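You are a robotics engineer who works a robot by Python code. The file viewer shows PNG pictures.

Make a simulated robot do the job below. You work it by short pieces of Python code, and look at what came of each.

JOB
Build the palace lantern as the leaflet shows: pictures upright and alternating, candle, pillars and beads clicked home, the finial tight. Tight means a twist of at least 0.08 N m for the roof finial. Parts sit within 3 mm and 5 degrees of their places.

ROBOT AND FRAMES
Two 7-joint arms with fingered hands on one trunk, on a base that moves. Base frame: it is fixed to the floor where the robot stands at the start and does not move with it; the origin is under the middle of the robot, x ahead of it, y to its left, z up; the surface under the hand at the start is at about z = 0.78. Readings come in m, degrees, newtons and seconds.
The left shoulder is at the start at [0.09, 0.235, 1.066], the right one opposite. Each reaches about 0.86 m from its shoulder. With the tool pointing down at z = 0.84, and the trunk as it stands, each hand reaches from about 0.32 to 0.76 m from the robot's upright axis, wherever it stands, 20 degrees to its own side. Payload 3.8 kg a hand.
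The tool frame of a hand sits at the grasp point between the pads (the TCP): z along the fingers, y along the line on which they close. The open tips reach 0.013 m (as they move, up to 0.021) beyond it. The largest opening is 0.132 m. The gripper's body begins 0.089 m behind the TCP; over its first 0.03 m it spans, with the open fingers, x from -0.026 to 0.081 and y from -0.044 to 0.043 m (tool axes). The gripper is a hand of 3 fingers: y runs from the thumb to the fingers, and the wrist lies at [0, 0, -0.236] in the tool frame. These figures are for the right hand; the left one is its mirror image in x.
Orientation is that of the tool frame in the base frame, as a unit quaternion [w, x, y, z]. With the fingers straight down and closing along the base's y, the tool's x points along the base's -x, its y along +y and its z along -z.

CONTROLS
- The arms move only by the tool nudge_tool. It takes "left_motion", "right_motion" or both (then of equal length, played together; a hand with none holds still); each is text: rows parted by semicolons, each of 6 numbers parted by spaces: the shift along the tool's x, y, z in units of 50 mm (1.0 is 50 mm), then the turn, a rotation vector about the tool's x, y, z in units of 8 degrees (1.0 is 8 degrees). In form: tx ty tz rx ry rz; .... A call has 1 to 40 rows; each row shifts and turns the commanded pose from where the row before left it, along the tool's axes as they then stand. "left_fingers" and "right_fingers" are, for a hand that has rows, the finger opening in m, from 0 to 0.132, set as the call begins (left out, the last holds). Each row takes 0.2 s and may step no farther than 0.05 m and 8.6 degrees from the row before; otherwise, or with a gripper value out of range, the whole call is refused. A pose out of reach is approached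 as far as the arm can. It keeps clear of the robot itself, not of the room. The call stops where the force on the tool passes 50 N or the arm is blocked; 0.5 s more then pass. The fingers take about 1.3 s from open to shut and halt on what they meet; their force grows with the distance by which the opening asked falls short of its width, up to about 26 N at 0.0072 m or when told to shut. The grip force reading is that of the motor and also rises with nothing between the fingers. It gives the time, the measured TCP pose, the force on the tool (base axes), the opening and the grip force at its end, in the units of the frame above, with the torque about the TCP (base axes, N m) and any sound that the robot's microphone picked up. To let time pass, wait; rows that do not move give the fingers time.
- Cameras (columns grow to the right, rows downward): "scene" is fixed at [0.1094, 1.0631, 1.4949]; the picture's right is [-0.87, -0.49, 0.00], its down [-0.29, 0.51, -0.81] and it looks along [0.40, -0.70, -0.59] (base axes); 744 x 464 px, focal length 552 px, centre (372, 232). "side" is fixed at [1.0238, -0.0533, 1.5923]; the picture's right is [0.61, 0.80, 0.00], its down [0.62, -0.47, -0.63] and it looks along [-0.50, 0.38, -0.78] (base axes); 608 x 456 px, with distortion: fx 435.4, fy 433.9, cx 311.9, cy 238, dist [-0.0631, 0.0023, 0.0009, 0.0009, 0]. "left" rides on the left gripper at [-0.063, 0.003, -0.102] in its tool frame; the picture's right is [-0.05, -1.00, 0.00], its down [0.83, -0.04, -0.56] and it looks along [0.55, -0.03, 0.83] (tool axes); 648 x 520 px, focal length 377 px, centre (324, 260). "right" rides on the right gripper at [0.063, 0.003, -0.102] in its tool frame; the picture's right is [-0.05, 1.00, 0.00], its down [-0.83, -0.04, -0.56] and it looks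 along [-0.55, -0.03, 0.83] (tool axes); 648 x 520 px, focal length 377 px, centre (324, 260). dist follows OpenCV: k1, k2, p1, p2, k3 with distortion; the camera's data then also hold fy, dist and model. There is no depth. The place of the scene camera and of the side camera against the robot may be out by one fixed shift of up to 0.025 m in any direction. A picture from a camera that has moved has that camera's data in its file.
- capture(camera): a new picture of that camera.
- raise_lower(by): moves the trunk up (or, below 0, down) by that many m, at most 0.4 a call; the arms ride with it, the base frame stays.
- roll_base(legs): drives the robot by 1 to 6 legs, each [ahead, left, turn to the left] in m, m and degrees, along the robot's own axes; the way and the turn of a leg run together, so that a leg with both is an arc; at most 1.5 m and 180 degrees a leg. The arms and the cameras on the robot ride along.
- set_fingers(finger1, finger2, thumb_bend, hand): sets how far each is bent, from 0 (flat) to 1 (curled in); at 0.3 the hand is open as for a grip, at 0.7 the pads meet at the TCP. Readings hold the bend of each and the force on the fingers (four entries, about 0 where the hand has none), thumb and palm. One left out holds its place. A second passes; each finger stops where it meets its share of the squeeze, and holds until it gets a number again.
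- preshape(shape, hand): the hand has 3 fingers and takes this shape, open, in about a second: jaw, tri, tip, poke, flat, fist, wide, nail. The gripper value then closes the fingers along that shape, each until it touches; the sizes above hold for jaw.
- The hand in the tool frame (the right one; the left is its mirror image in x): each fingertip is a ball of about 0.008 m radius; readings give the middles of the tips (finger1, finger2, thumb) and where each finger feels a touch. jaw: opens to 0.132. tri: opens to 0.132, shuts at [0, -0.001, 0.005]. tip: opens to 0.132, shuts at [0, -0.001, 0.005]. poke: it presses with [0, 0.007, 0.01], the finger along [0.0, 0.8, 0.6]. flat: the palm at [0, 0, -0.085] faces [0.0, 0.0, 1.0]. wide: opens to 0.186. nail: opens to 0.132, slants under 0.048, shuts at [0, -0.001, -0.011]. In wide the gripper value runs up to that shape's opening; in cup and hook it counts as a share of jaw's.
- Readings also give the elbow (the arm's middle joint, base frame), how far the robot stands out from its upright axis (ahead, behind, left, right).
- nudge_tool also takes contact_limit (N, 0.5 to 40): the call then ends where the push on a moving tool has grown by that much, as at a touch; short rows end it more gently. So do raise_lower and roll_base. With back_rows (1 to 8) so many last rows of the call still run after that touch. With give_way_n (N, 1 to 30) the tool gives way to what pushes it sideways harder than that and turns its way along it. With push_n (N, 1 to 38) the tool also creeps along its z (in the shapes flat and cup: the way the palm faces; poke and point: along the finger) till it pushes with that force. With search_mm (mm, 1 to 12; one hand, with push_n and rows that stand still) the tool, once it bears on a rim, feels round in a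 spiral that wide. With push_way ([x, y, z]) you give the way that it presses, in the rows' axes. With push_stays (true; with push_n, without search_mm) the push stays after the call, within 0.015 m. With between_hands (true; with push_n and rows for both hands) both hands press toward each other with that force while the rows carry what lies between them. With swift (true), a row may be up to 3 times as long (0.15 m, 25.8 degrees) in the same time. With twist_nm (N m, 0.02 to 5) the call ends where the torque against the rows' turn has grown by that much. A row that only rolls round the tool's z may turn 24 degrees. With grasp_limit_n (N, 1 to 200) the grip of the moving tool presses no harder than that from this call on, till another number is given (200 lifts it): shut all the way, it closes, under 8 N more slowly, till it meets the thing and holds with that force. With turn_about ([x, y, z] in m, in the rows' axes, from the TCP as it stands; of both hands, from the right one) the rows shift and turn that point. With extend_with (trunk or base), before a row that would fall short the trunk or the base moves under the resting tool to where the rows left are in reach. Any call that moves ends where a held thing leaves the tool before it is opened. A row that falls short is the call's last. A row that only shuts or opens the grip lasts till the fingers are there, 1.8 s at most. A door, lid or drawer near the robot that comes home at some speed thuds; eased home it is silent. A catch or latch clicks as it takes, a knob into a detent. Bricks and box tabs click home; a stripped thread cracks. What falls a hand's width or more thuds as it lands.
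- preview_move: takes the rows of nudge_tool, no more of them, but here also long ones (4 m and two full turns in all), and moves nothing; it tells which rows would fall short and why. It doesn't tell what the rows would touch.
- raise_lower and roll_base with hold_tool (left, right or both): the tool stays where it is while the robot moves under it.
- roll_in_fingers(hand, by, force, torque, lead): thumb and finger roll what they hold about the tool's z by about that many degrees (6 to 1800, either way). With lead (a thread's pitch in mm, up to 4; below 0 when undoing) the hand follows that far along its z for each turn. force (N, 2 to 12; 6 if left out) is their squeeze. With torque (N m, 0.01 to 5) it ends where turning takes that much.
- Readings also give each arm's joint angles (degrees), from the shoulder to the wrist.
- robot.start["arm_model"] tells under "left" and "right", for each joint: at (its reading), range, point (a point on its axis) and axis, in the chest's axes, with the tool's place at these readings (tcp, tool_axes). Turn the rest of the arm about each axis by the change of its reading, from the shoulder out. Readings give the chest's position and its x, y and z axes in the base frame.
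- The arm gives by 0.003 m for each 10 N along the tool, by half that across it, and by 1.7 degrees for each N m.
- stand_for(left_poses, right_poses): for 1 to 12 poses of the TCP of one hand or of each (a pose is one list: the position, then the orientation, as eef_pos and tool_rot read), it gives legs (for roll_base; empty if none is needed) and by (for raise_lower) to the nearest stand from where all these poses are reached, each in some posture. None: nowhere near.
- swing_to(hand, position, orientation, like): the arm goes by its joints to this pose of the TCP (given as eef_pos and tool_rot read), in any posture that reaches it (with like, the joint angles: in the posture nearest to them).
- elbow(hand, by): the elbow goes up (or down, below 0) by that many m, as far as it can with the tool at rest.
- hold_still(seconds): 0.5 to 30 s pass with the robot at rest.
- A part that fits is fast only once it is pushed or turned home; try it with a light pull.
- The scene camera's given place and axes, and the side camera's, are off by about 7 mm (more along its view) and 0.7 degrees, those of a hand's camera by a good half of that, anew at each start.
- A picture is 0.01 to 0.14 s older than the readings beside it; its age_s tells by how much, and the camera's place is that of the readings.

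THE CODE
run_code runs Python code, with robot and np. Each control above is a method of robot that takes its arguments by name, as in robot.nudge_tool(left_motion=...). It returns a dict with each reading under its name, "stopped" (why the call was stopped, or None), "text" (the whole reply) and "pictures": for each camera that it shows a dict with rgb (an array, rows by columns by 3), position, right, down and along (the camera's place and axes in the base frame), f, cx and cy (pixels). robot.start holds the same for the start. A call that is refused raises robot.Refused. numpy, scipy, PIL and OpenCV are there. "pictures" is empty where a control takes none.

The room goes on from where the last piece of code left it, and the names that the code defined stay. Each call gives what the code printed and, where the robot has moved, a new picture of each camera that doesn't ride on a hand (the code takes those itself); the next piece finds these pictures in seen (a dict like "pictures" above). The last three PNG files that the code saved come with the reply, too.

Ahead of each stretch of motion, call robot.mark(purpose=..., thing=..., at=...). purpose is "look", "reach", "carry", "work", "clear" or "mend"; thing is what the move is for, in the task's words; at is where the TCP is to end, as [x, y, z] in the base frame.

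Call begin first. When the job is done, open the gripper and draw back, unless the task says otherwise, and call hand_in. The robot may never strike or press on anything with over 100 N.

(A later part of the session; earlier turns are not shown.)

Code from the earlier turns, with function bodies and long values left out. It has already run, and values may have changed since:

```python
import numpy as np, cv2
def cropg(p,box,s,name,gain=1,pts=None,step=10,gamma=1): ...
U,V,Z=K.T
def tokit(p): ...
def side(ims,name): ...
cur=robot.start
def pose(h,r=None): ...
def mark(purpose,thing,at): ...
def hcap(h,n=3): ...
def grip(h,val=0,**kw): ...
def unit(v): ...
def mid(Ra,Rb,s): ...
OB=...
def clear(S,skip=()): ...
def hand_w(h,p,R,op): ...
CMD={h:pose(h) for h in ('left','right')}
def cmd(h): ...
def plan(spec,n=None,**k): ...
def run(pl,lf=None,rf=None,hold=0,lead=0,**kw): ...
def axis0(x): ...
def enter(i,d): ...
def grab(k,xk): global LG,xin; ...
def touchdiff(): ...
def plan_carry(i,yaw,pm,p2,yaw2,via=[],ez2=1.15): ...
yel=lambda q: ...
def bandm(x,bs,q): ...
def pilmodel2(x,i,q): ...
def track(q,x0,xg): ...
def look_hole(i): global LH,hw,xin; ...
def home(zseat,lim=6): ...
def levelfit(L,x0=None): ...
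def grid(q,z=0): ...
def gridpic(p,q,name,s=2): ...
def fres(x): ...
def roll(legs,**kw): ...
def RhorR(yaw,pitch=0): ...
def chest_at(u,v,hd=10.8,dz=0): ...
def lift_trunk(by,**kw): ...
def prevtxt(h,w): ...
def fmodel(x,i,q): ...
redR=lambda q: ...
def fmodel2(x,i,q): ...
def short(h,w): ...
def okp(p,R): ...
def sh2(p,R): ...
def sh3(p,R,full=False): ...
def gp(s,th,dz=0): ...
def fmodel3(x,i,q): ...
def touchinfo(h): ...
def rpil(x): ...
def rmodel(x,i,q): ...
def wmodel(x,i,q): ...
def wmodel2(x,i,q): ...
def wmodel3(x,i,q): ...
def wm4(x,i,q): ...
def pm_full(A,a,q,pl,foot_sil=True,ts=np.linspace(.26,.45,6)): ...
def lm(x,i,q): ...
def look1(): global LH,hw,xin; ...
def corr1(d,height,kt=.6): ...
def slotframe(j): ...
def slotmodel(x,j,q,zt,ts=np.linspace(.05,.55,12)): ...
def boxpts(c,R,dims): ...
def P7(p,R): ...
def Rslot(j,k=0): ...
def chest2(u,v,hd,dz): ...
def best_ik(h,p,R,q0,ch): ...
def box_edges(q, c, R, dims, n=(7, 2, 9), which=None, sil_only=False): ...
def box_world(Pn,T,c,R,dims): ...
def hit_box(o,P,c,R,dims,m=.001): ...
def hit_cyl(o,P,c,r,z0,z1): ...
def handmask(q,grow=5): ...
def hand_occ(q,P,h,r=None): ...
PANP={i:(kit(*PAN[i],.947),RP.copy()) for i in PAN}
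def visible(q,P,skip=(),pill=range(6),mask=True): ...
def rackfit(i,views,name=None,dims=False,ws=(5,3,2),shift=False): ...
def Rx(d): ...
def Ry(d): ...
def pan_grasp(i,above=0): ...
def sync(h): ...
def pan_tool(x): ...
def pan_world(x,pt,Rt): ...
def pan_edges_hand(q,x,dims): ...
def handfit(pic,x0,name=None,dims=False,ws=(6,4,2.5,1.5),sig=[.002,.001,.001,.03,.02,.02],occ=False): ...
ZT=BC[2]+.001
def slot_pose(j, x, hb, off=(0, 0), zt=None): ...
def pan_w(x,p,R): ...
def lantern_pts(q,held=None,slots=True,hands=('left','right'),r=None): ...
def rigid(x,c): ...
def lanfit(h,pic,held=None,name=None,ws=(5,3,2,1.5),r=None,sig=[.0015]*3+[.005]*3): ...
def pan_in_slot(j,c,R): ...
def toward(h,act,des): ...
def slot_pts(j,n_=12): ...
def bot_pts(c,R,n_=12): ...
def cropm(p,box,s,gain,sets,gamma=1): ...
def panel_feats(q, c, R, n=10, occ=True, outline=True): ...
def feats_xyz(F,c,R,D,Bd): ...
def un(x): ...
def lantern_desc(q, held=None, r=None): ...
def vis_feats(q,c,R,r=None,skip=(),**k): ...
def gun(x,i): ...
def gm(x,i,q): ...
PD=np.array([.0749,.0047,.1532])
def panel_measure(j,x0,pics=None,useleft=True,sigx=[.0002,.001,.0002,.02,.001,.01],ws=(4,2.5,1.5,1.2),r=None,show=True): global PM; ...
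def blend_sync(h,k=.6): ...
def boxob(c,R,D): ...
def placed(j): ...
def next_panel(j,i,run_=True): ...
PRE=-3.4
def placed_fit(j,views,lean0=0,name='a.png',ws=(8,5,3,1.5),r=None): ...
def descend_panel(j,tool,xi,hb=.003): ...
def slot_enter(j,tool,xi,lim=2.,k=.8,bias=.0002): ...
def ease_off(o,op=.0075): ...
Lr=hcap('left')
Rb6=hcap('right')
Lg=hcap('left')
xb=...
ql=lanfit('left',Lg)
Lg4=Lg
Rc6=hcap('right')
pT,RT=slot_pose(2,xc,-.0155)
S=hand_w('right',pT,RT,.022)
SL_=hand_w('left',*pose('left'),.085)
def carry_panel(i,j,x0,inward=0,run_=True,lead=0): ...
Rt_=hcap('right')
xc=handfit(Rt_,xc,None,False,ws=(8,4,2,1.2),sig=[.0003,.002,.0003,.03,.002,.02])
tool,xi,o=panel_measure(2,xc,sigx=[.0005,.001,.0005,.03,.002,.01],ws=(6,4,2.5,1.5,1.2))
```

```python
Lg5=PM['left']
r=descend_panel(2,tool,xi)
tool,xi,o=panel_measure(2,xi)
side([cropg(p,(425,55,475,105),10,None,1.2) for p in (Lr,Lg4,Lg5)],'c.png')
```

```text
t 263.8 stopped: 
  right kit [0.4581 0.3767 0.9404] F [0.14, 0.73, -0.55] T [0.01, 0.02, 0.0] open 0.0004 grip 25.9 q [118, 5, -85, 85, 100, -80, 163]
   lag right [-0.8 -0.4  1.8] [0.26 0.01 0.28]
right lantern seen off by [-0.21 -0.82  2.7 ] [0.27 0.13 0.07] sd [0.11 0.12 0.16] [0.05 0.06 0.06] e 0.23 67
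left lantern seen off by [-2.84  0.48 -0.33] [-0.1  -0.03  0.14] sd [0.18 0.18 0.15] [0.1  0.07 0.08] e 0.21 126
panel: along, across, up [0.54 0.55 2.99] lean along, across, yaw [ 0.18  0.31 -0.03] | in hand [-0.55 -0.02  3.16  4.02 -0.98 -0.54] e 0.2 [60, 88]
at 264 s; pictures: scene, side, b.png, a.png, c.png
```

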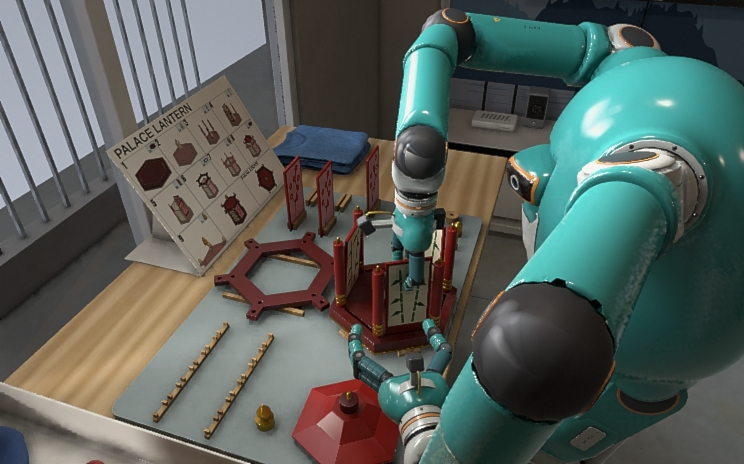

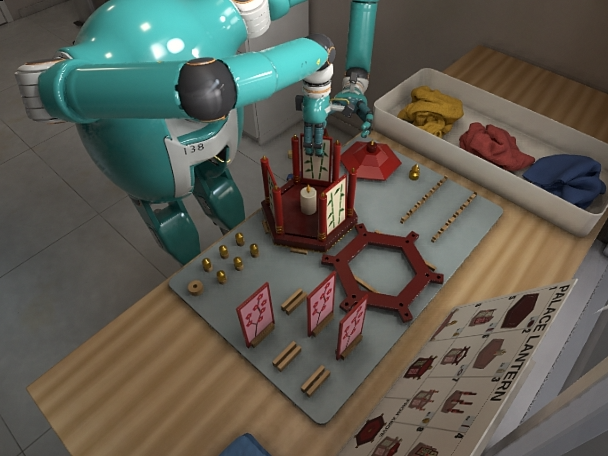

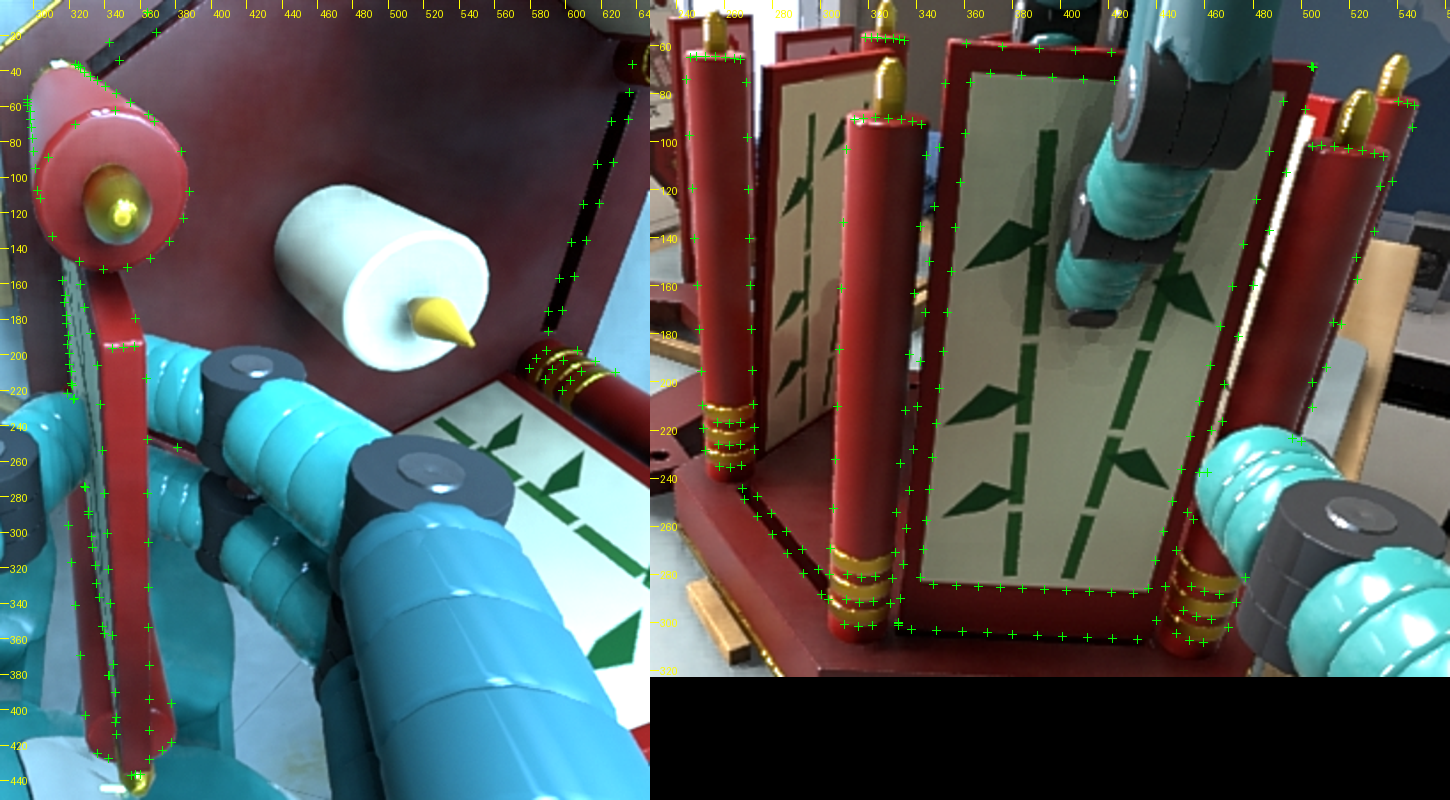

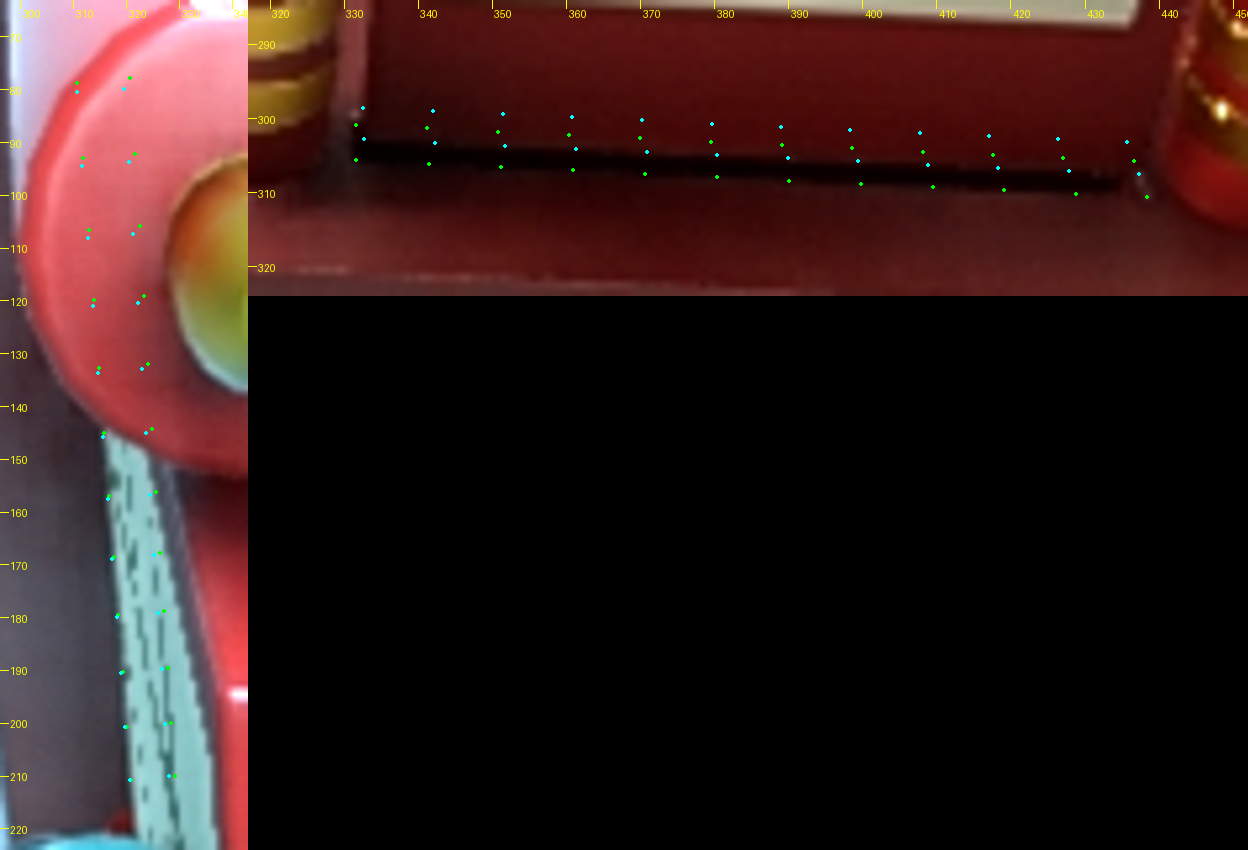

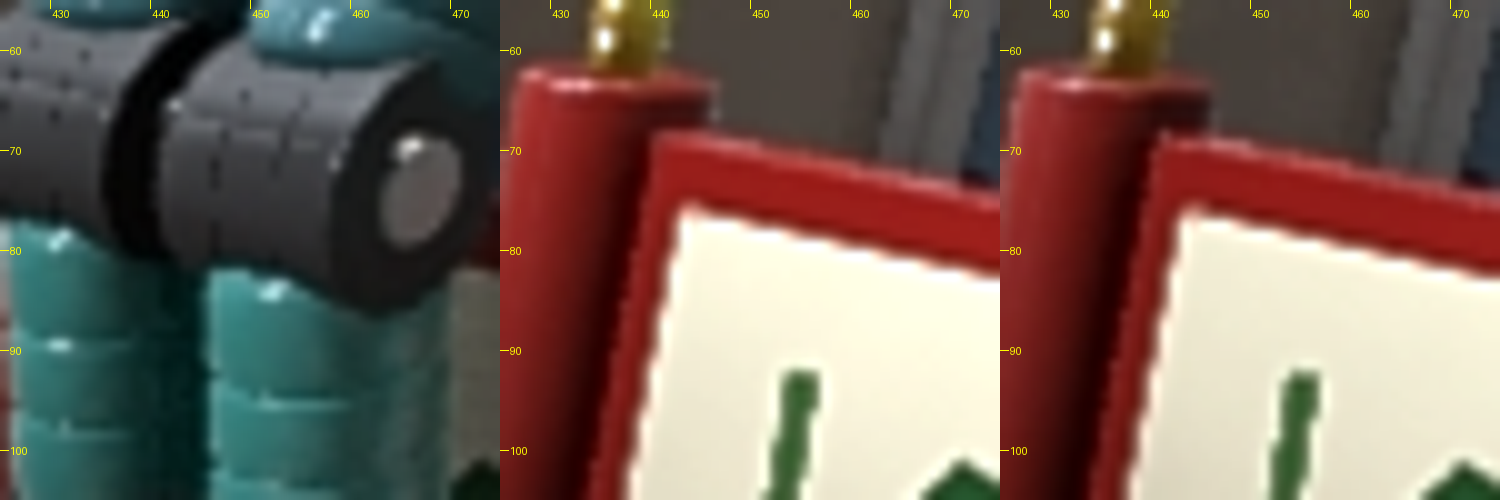

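```python
def slot_enter(j,tool,xi,lim=2.,k=.8,bias=.0001,side_=.0008):
    pc,Rc=cmd('right'); h0=pan_in_slot(j,*pan_world(xi,*tool))[2]*1e-3
    p1,R1=toward('right',tool,slot_pose(j,xi,h0,off=(0,bias))); p1=pc+(p1-pc)*k; R1=mid(Rc,R1,k)
    hs=[min(h0,.002),.0007,-.001,-.004,-.008,-.012,-.0145,-.0158,-.017]; y=unit(np.r_[R1[:2,1],0])
    z0=pc[2]; r=run({'right':[(p1+[0,0,h-h0]+y*side_*np.clip((-h-.004)/.008,0,1),R1) for h in hs]},contact_limit=lim)
    print('commanded foot height',round((h0+CMD['right'][0][2]-z0)*1e3,1)); return h0+CMD['right'][0][2]-z0
def ease_off(op=.0075,sh=.001):
    pc,Rc=cmd('right'); mark('clear','panel',pc)
    return run({'right':[(pc+unit(np.r_[Rc[:2,1],0])*sh,Rc)]},rf=op,hold=2)
def standing(j,name='b.png'):
    Rr=hcap('right'); Lr=hcap('left'); placed(j); held=PANP[('s',j)]; qr=lanfit('right',Rr); ql=lanfit('left',Lr)
    return placed_fit(j,[qr,ql],0,name,ws=(6,4,2.5,1.5))
hh=slot_enter(2,tool,xi)
tool,xi,o=panel_measure(2,xi,show=False)
if hh<-.013:
    r=ease_off(); touchinfo('right'); standing(2)
```

```text
t 266.3 stopped: stopped in row 9 (right hand): the force on the tool changed by as much as was asked; the commanded pose now l
  right kit [0.4593 0.3748 0.9196] F [-0.2, -0.6, 0.2] T [0.01, 0.0, 0.0] open 0.0004 grip 25.6 q [117, 5, -87, 85, 98, -78, 163]
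   lag right [ 0.2 -0.5  0. ] [-0.03  0.01  0.26]
commanded foot height -16.0
right lantern seen off by [ 0.61 -0.5   0.72] [0.36 0.12 0.17] sd [0.14 0.15 0.1 ] [0.05 0.05 0.06] e 0.27 66
left lantern seen off by [-2.58  0.37 -0.64] [-0.09 -0.04  0.2 ] sd [0.17 0.17 0.15] [0.1  0.06 0.08] e 0.21 132
panel: along, across, up [ -0.05  -1.11 -15.34] lean along, across, yaw [ 0.11  0.01 -0.16] | in hand [-0.51  0.04  2.51  4.38 -1.   -0.52] e 0.2 [45, 89]
t 267.3 stopped: 
  right kit [0.4592 0.3741 0.9198] F [0.19, 0.19, 0.48] T [0.0, -0.01, 0.01] open 0.0056 grip 0.2 q [116, 5, -87, 85, 98, -78, 163]
   lag right [-0.3 -0.3  0.2] [-0.03  0.01  0.26]
right open 0.0056 forces [0.0, 0.1, 0.1, 0.1, 0.0, 0.0] 
 tips [[11.6, 10.3, 5.6], [-12.0, 10.6, 6.0], [0.4, -11.3, 3.6]] 
 touch []
right lantern seen off by [ 0.14 -0.17  0.93] [0.38 0.1  0.11] sd [0.13 0.14 0.1 ] [0.05 0.05 0.06] e 0.3 66
left lantern seen off by [-3.21  0.67 -0.89] [0.07 0.04 0.04] sd [0.21 0.21 0.17] [0.12 0.08 0.09] e 0.25 120
slot 2: lean outward -0.67 deg (sd 0.07), along 0.1, depth 14.8, middle off by 0.33 mm 0.2 [47, 74]
at 267 s; pictures: scene, side, b.png
```

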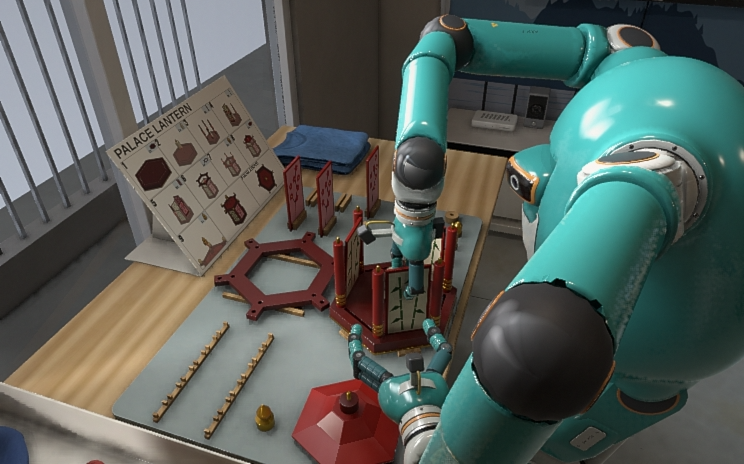

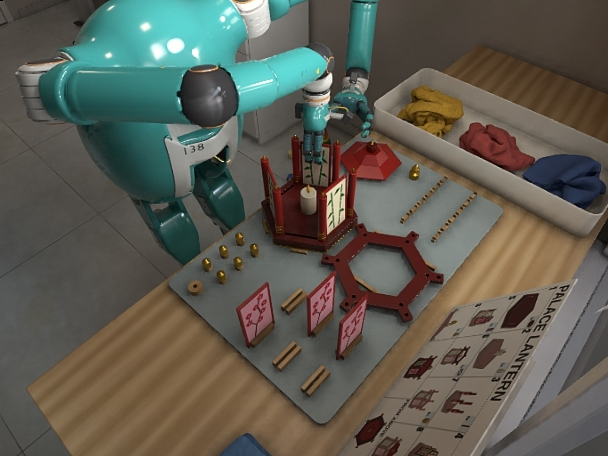

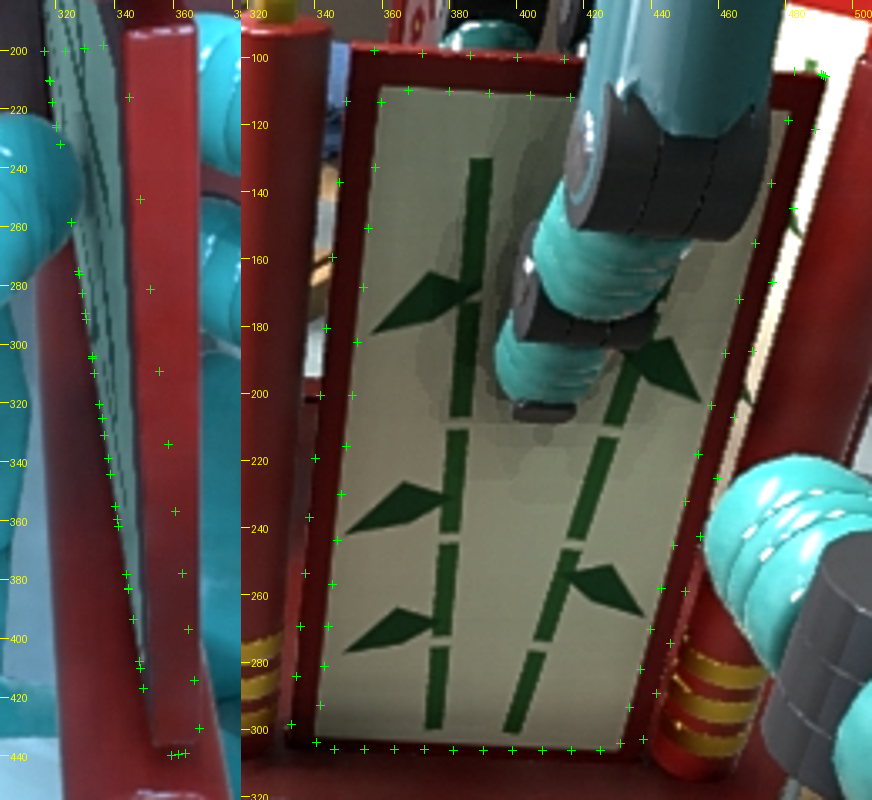

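```python
blend_sync('right'); pc,Rc=cmd('right'); placed(2)
c,n,t=slotframe(0); R=np.c_[t,n,-Z]@Rx(PRE); print(np.linalg.det(R))
p=np.r_[c[:2],.950]-n*.005
w=[(np.r_[pc[:2],1.0],Rc,.04),(np.r_[((pc+p)/2)[:2],1.008],mid(Rc,R,.5)),(np.r_[p[:2],.995],R),(p,R,.02)]
nn,tt=prevtxt('right',w); pl=plan({'right':w},blend=.02); print(nn,tt,min((clear(hand_w('right',*a,.022),('S0','S2')) for a in pl['right'])))
assert 'fall short' not in tt
mark('mend','bamboo panel',p)
r=run(pl,rf=.022,lead=2)
Rm0=hcap('right'); Lm0=hcap('left'); qr=lanfit('right',Rm0,name='b.png'); ql=lanfit('left',Lm0)
PANP[('s',0)]=placed_fit(0,[qr,ql],-3.2,'c.png',ws=(8,5,3,1.5))
side([cropg(Rm0,(0,0,648,520),1.3,None,1.5,step=50),cropg(Lm0,(220,30,560,330),2.2,None,1.5,step=50)],'a.png')
```

```text
0.9999999999999999
13 every row is in reach (24, 'pil0')
t 271.2 stopped: 
  right kit [0.5829 0.3022 0.9497] F [0.0, -1.0, 0.1] T [-0.02, -0.03, 0.0] open 0.0217 grip 0.1 q [109, 20, -81, 81, 94, -83, 84]
   lag right [ 0.5  1.  -0.3] [0.25 0.04 0.05]
right lantern seen off by [ 1.63 -0.14  0.74] [-0.13 -0.41  0.01] sd [0.08 0.18 0.19] [0.09 0.05 0.05] e 0.22 88
left lantern seen off by [-2.04  0.46 -0.94] [ 0.01 -0.09  0.37] sd [0.22 0.21 0.14] [0.08 0.07 0.09] e 0.26 125
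slot 0: lean outward -3.40 deg (sd 0.07), along -0.4, depth 15.5, middle off by -4.12 mm 0.24 [29, 41]
at 271 s; pictures: scene, side, b.png, c.png, a.png
```

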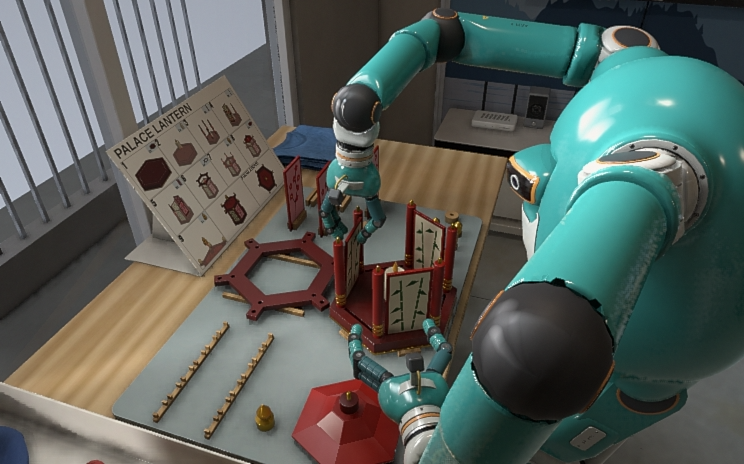

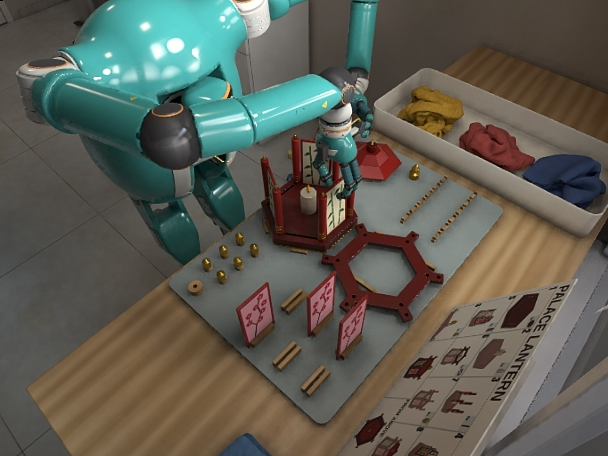

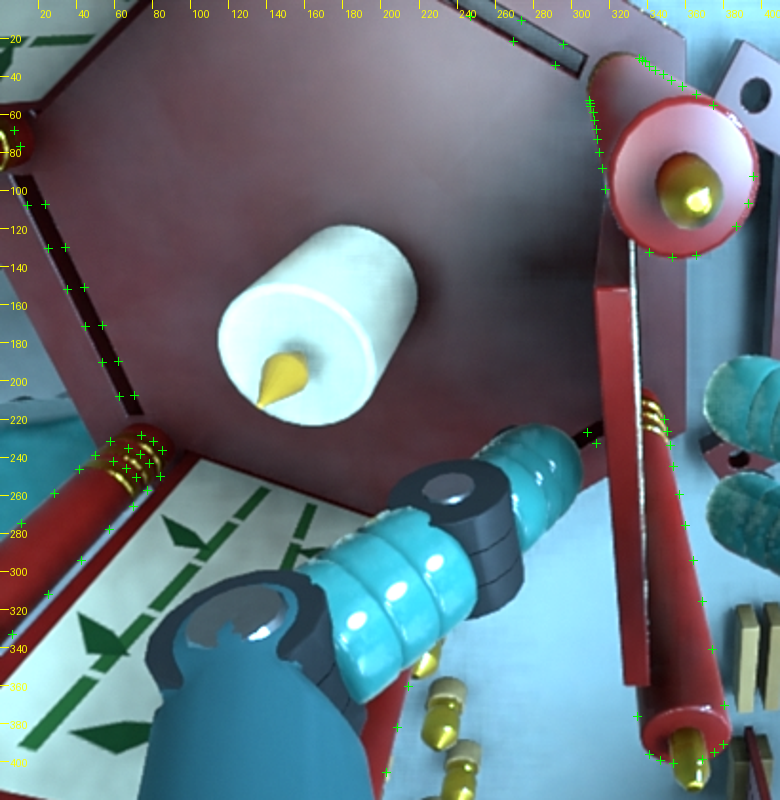

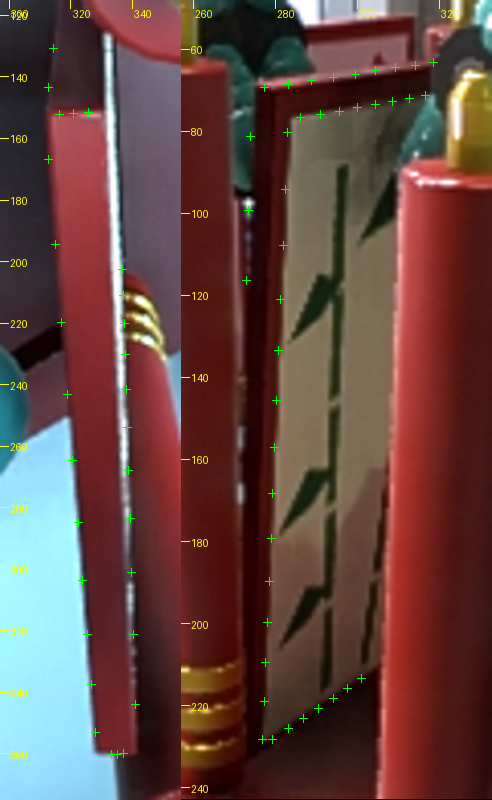

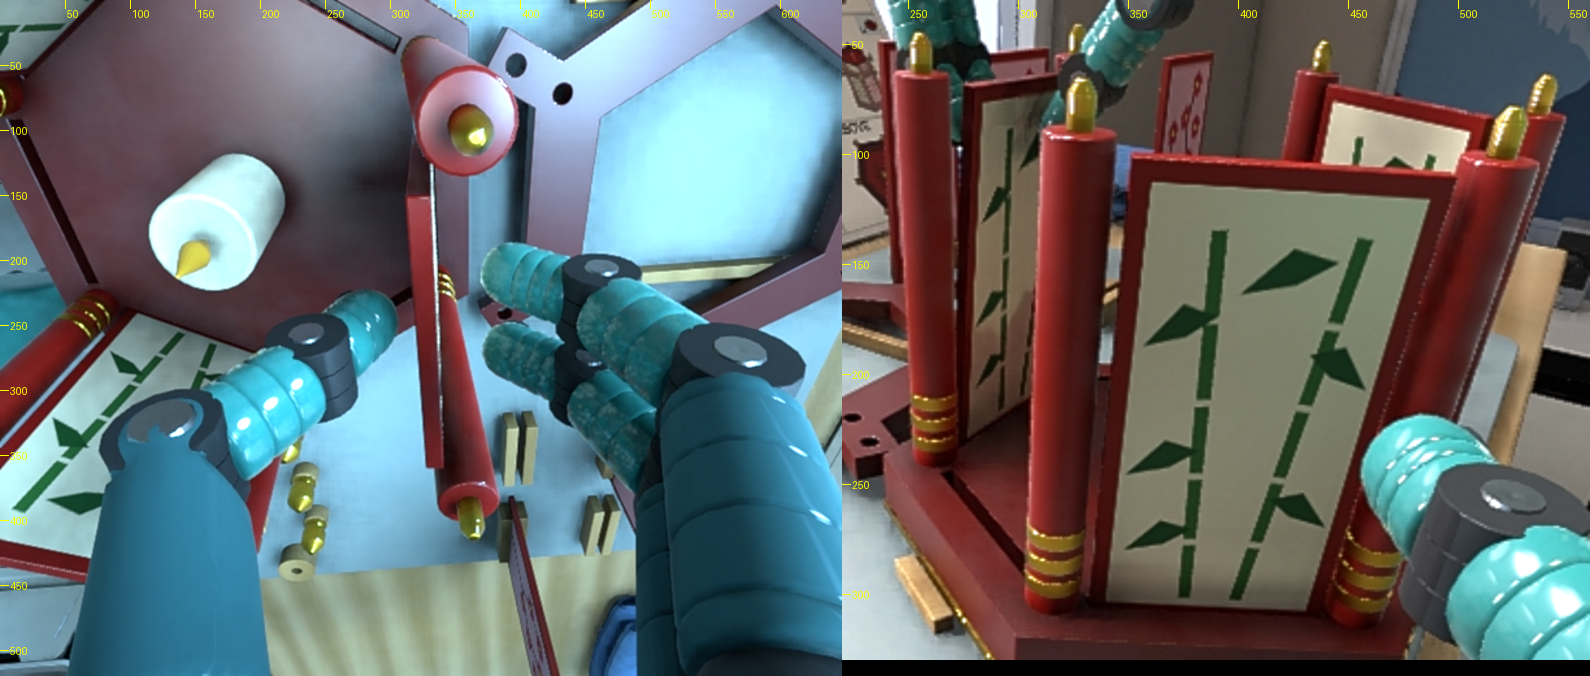

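```python
print('slot 2 now:'); placed_fit(2,[ql],-1,None,ws=(5,3,1.5))
pt,Rt=qr['tool']; dn=.0019-(pt+Rt@[0,-.00115,.0045]-c)@n; print(dn)
pc,Rc=cmd('right'); mark('mend','bamboo panel',pc+n*dn)
r=run({'right':[(pc+n*dn*s,Rc) for s in (0,.1,.35,.65,.9,1)]},rf=.0075,hold=2); touchinfo('right')
Rm1=hcap('right'); Lm1=hcap('left'); placed(0); qr=lanfit('right',Rm1); ql=lanfit('left',Lm1)
placed_fit(0,[qr,ql],.7,'a.png',ws=(8,5,3,1.5));
```

```text
slot 2 now:
slot 2: lean outward 2.78 deg (sd 0.19), along -0.0, depth 14.7, middle off by 3.41 mm 0.14 [83]
0.008049219908750639
t 273.5 stopped: 
  right kit [0.5905 0.3009 0.9501] F [0.11, 0.14, 0.34] T [0.01, -0.01, 0.0] open 0.0062 grip 0.0 q [109, 19, -81, 80, 94, -83, 82]
   lag right [ 0.1 -0.4  0.1] [0.25 0.04 0.05]
right open 0.0062 forces [0.0, 0.0, 0.1, 0.0, 0.0, 0.0] 
 tips [[11.8, 11.2, 5.0], [-12.0, 11.7, 5.7], [-0.3, -13.3, 4.9]] 
 touch []
right lantern seen off by [ 1.39 -0.35  1.16] [ 0.4  -0.48  0.18] sd [0.08 0.19 0.13] [0.09 0.04 0.06] e 0.35 77
left lantern seen off by [-3.28  0.5  -1.17] [ 0.14  0.03 -0.06] sd [0.17 0.18 0.12] [0.07 0.06 0.08] e 0.22 122
slot 0: lean outward 1.02 deg (sd 0.06), along 0.3, depth 15.2, middle off by 0.40 mm 0.22 [53, 34]
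at 274 s; pictures: scene, side, a.png
```

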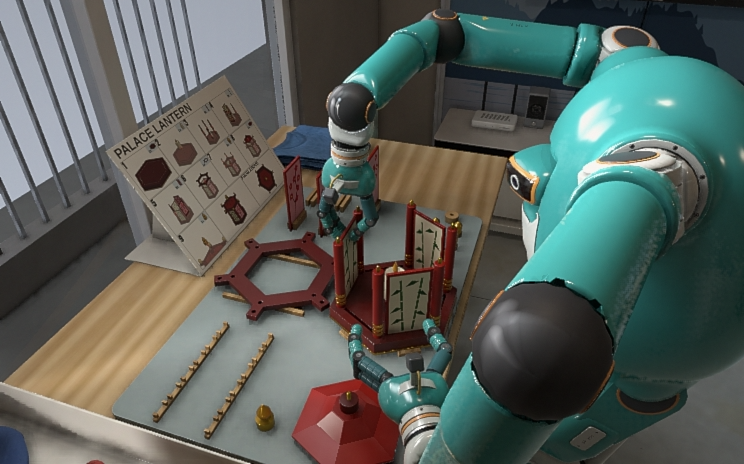

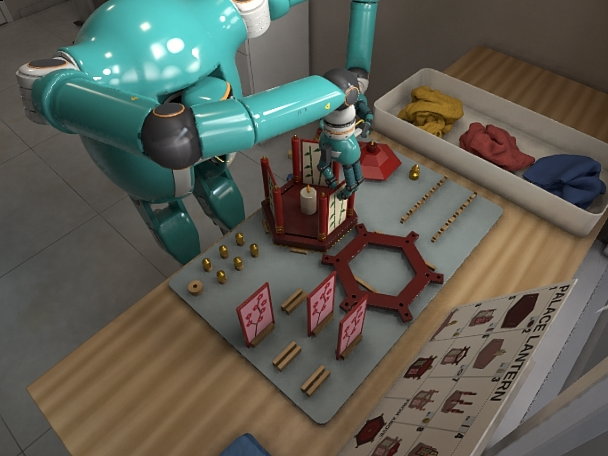

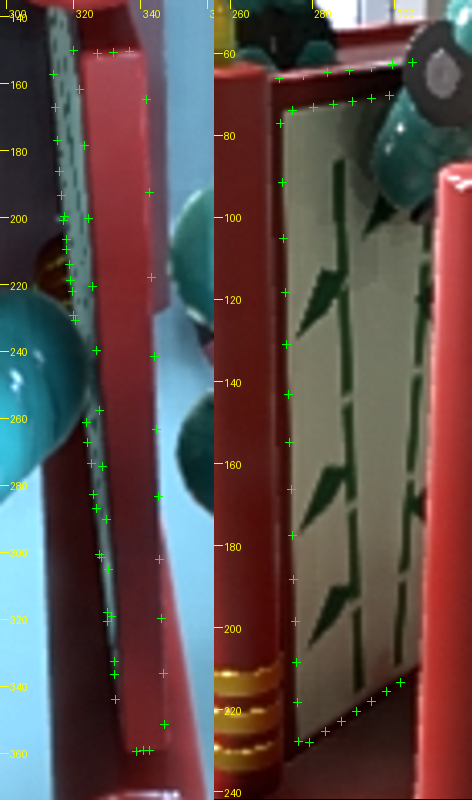

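```python
def wall_shift(j,tool,lean=1.1):
    pt,Rt=tool; c,n,t=slotframe(j); y=n*np.sign(n@Rt[:,1]); P=pt+Rt@[0,-.0019,.0045]
    return y*(.00045+(P[2]-ZT)*np.sin(np.radians(lean))-(P-c)@y)
dv=wall_shift(0,qr['tool']); print(tokit(dv)*1e3)
pc,Rc=cmd('right')
r=run({'right':[(pc+dv*s,Rc) for s in (.5,1)]})
PANP[('s',2)]=placed_fit(2,[ql],2.8,None,ws=(5,3,1.5)); OB['S2']=boxob(*PANP[('s',2)],PD)
def next_panel(j,i,run_=True):
    blend_sync('right'); pc,Rc=cmd('right'); p,R=pan_grasp(i)
    up=np.r_[pc[:2],1.003]; hv=np.r_[p[:2],.985]; m=up+(hv-up)*.55; m[2]=1.008
    w=[(up,Rc,.04),(m,mid(Rc,R,.7)),(hv,R),(p+[0,0,.02],R,.035),(p,R,.02)]
    n,t=prevtxt('right',w); print(n,t); pl=plan({'right':w},blend=.02)
    cl=min((clear(hand_w('right',*a,.022),(f'P{i}',f'S{j}')) for a in pl['right'])); print('least clearance',cl)
    if run_:
        assert 'fall short' not in t and cl[0]>5
        robot.mark(purpose='reach',thing='bamboo panel' if i in (1,5,6) else 'plum panel',at=[round(float(v),4) for v in p])
        return run(pl,rf=.022,lead=2)
r=next_panel(0,2)
Rb2=hcap('right'); Lg=hcap('left')
xb=handfit(Rb2,np.array([0,-.0005,.004,np.radians(3.4),0,0]),None,False,ws=(14,8,4,2,1.5),sig=[.002,.002,.0005,.02,.003,.02])
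ql=lanfit('left',Lg)
for l0 in (-3,1): placed_fit(0,[ql],l0,'b.png' if l0==1 else None,ws=(5,3,1.5))
side([cropg(Rb2,(0,0,648,520),1.2,None,1.5,step=50),cropg(Lg,(220,30,560,330),2.2,None,1.5,step=50)],'a.png')
```

```text
[ 1.6126 -0.0036  0.    ]
t 274.2 stopped: 
  right kit [0.5917 0.3016 0.9507] F [-0.8, 0.1, 0.2] T [0.03, 0.01, 0.01] open 0.0062 grip 0.1 q [109, 19, -81, 79, 94, -83, 82]
   lag right [-0.3  0.3  0.7] [0.25 0.04 0.05]
slot 2: lean outward 3.03 deg (sd 0.18), along 0.1, depth 14.7, middle off by 3.63 mm 0.12 [83]
11 every row is in reach
least clearance (17, 'pil5')
t 277.7 stopped: 
  right kit [0.7196 0.094  0.9067] F [-0.4, -0.5, -0.3] T [-0.02, -0.02, 0.01] open 0.0203 grip 0.1 q [98, 40, -82, 72, 92, -79, 52]
   lag right [-0.7 -1.  -1.3] [ 0.25  0.04 -0.08]
in hand mm [1.99 0.21 4.71] deg [ 3.29 -0.15  0.04] dims [ 74.9   4.7 153.2] sd [0.1  0.06 0.13] [0.06 0.06 0.09] e 0.14 50
left lantern seen off by [-1.76  0.1  -0.99] [-0.06 -0.1   0.41] sd [0.27 0.24 0.14] [0.08 0.07 0.1 ] e 0.3 129
slot 0: lean outward 1.28 deg (sd 0.24), along -0.1, depth 15.1, middle off by 1.54 mm 0.16 [44]
slot 0: lean outward 1.29 deg (sd 0.23), along -0.2, depth 15.1, middle off by 1.55 mm 0.13 [45]
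at 278 s; pictures: scene, side, b.png, a.png
```

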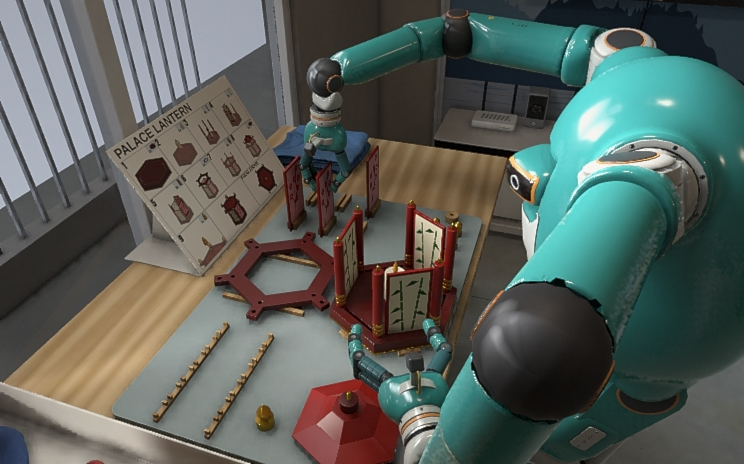

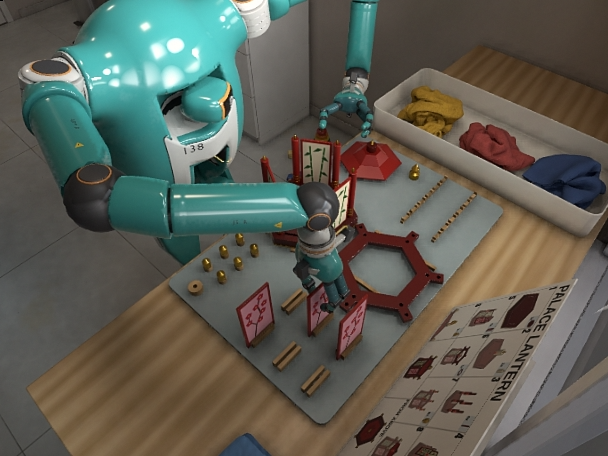

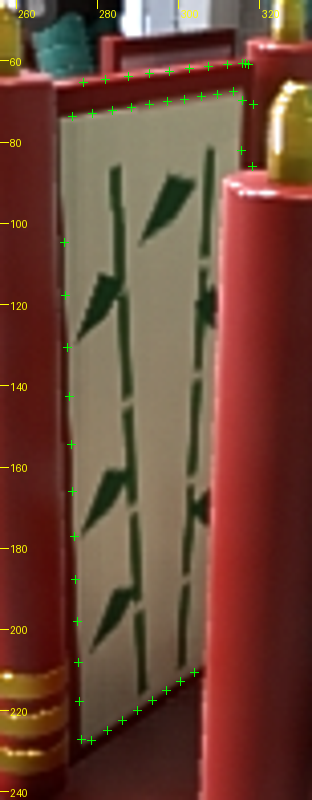

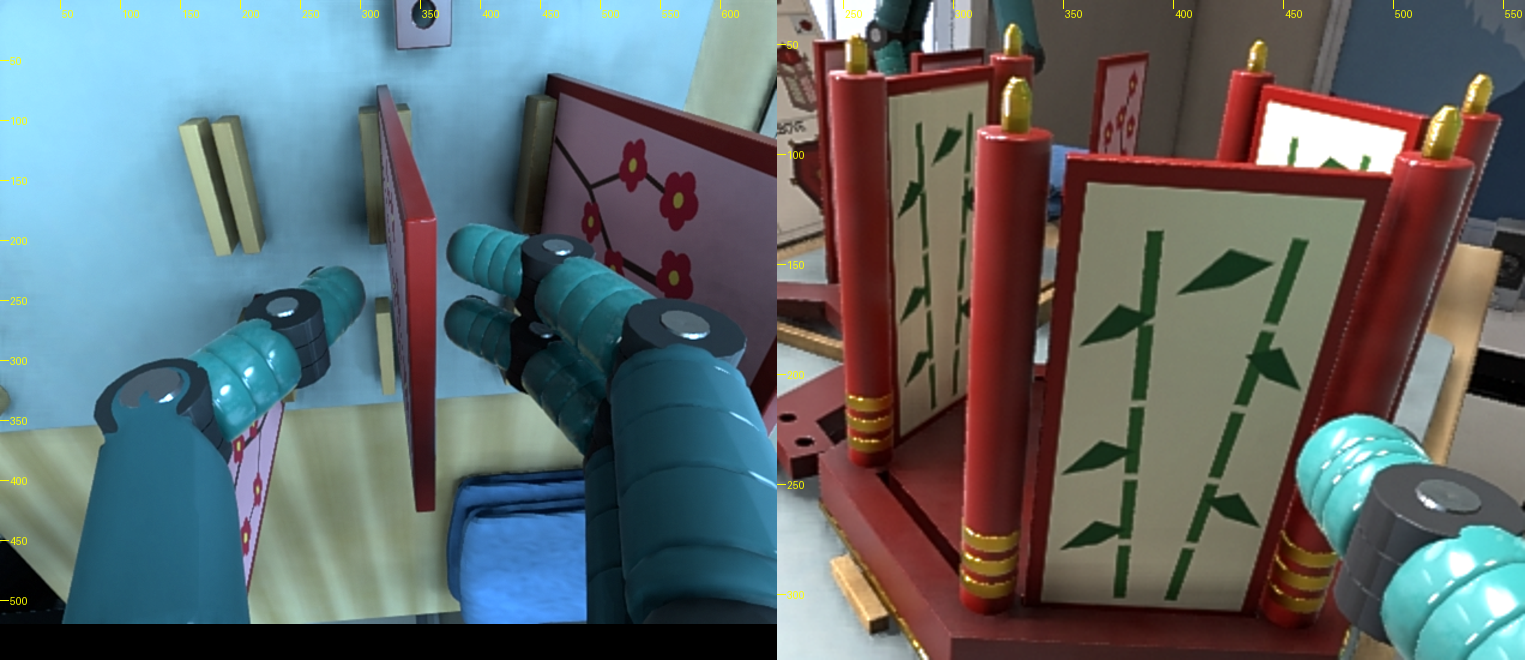

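```python
PANP[('s',0)]=placed_fit(0,[ql],1,None,ws=(5,3,1.5)); OB['S0']=boxob(*PANP[('s',0)],PD); OB['S4']=boxob(*PANP[('s',4)],PD)
def take_panel(i,j,xb,inward=0):
    r=grip('right',0); touchinfo('right')
    xc=xb.copy(); xc[1]=.0003; xc[3]=np.radians(4.1); xc[4]-=.008; xc[5]=-.01; xc[2]-=.0005
    r=carry_panel(i,j,xc,inward,lead=1 if cur['right_finger forces'][4]<18 else 0); touchinfo('right')
    xc=handfit(hcap('right'),xc,None,False,ws=(8,4,2,1.2),sig=[.0003,.002,.0003,.03,.002,.02])
    return panel_measure(j,xc,sigx=[.0005,.001,.0005,.03,.002,.01],ws=(6,4,2.5,1.5,1.2))
tool,xi,o=take_panel(2,1,xb)
```

```text
slot 0: lean outward 1.29 deg (sd 0.23), along -0.2, depth 15.1, middle off by 1.55 mm 0.13 [45]
t 279.2 stopped: 
  right kit [0.7194 0.0942 0.9069] F [-0.07, -0.04, 0.03] T [-0.02, 0.03, -0.02] open 0.0001 grip 25.9 q [98, 40, -82, 72, 92, -79, 52]
right open 0.0001 forces [13.5, 13.0, 0.1, 0.0, 26.4, 0.0] 
 tips [[12.0, 8.3, 4.9], [-12.1, 8.6, 5.3], [-0.3, -6.3, 4.7]] 
 touch [[11.3, 3.8, 5.5], [-11.6, 2.7, 5.1], [0.0, -2.2, 5.0]]
14 every row is in reach
least clearance: panel (13, 'pil0') hand (79, 'P3')
t 282.4 stopped: 
  right kit [0.547  0.3736 1.0989] F [-0.1, 0.3, 0.3] T [0.0, 0.0, -0.02] open 0.0001 grip 25.8 q [123, 12, -69, 68, 104, -94, 24]
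   lag right [ 1.3 -1.1  0.5] [ 0.19 -0.1  -0.04]
right open 0.0001 forces [13.2, 12.8, 0.0, 0.0, 26.0, 0.0] 
 tips [[12.0, 8.3, 4.9], [-12.1, 8.6, 5.3], [-0.3, -6.3, 4.7]] 
 touch [[11.5, 2.8, 4.5], [-12.4, 3.5, 4.8], [0.2, -2.2, 4.6]]
in hand mm [1.72 1.18 3.37] deg [ 4.73 -0.54 -0.42] dims [ 74.9   4.7 153.2] sd [0.1  0.06 0.14] [0.06 0.06 0.09] e 0.13 50
right lantern seen off by [2.02 0.16 1.83] [ 0.42 -0.15 -0.2 ] sd [0.13 0.2  0.43] [0.11 0.07 0.06] e 0.34 133
left lantern seen off by [-2.47  0.71 -0.8 ] [ 0.02 -0.    0.19] sd [0.21 0.2  0.14] [0.08 0.07 0.09] e 0.26 129
panel: along, across, up [ -0.02   0.04 162.2 ] lean along, across, yaw [-0.04 -0.71 -0.53] | in hand [ 1.74  0.94  3.3   4.61 -0.57 -0.03] e 0.24 [96, 15]
at 282 s; pictures: scene, side, b.png, a.png
```

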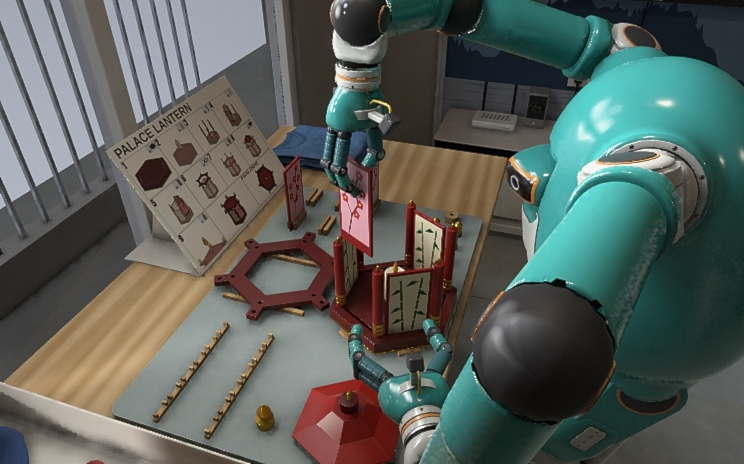

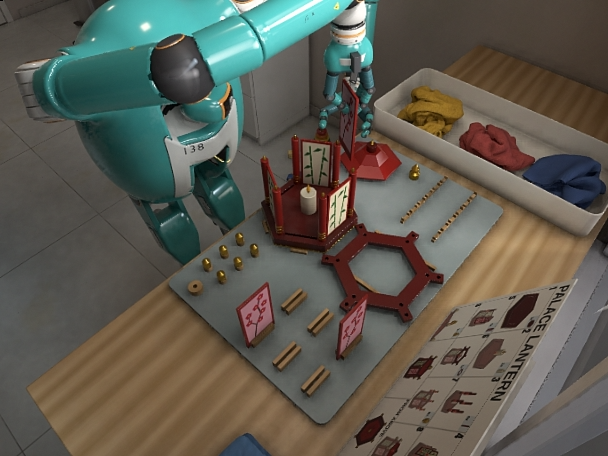

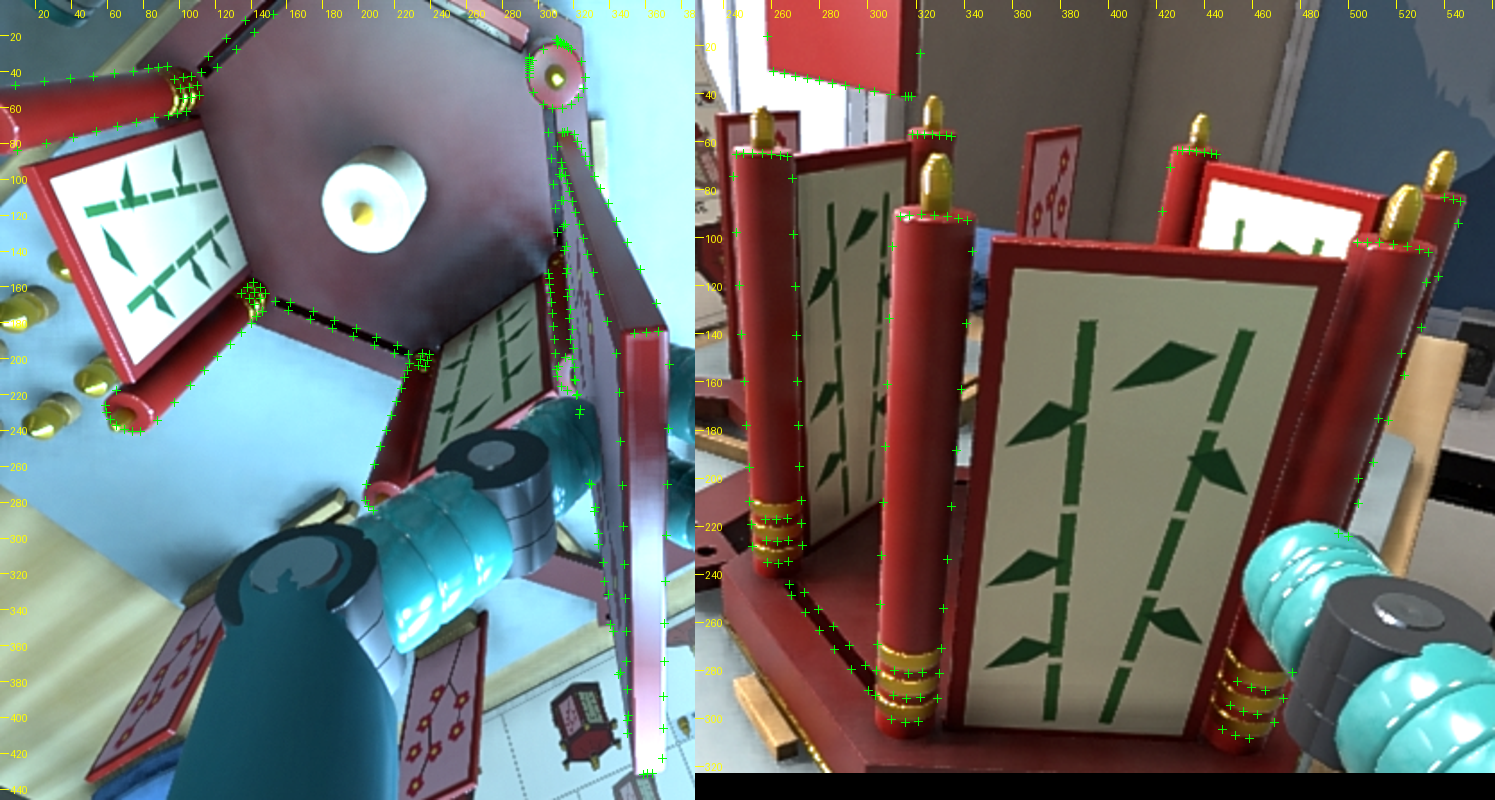

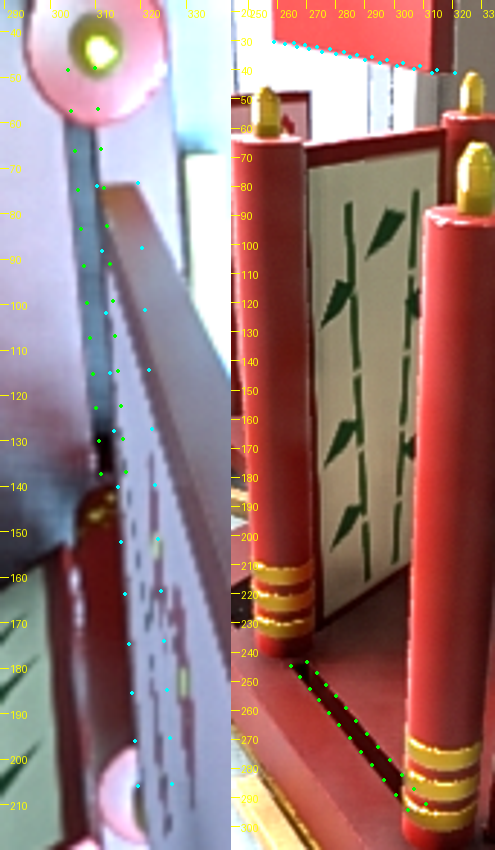

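```python
r=descend_panel(1,tool,xi)
tool,xi,o=panel_measure(1,xi)
t2,x2,o2=panel_measure(1,xi,{'right':PM['right']},show=False)
```

```text
t 284.5 stopped: 
  right kit [0.5449 0.3729 0.9393] F [0.37, -0.21, -0.82] T [-0.02, 0.02, -0.01] open 0.0001 grip 26.2 q [108, 10, -79, 76, 93, -80, 28]
   lag right [-0.  -0.8  0.1] [ 0.01  0.11 -0.22]
right lantern seen off by [ 0.68 -0.55  0.08] [ 0.27  0.06 -0.  ] sd [0.11 0.14 0.25] [0.08 0.07 0.07] e 0.15 62
left lantern seen off by [-1.67 -1.25  1.96] [ 0.53 -0.5  -0.38] sd [0.2  0.27 0.16] [0.09 0.11 0.09] e 0.39 96
panel: along, across, up [-0.55  0.99  3.8 ] lean along, across, yaw [ 0.4  -0.1  -0.13] | in hand [ 1.45  1.    3.46  4.65 -0.78 -0.23] e 0.22 [64, 56]
right lantern seen off by [ 0.68 -0.54  0.1 ] [ 0.27  0.05 -0.02] sd [0.11 0.14 0.26] [0.08 0.07 0.07] e 0.16 61
panel: along, across, up [-0.17  1.37  4.02] lean along, across, yaw [ 0.28 -0.26 -0.06] | in hand [ 1.49  0.92  3.41  4.76 -0.76 -0.25] e 0.22 [64]
at 285 s; pictures: scene, side, b.png, a.png
```

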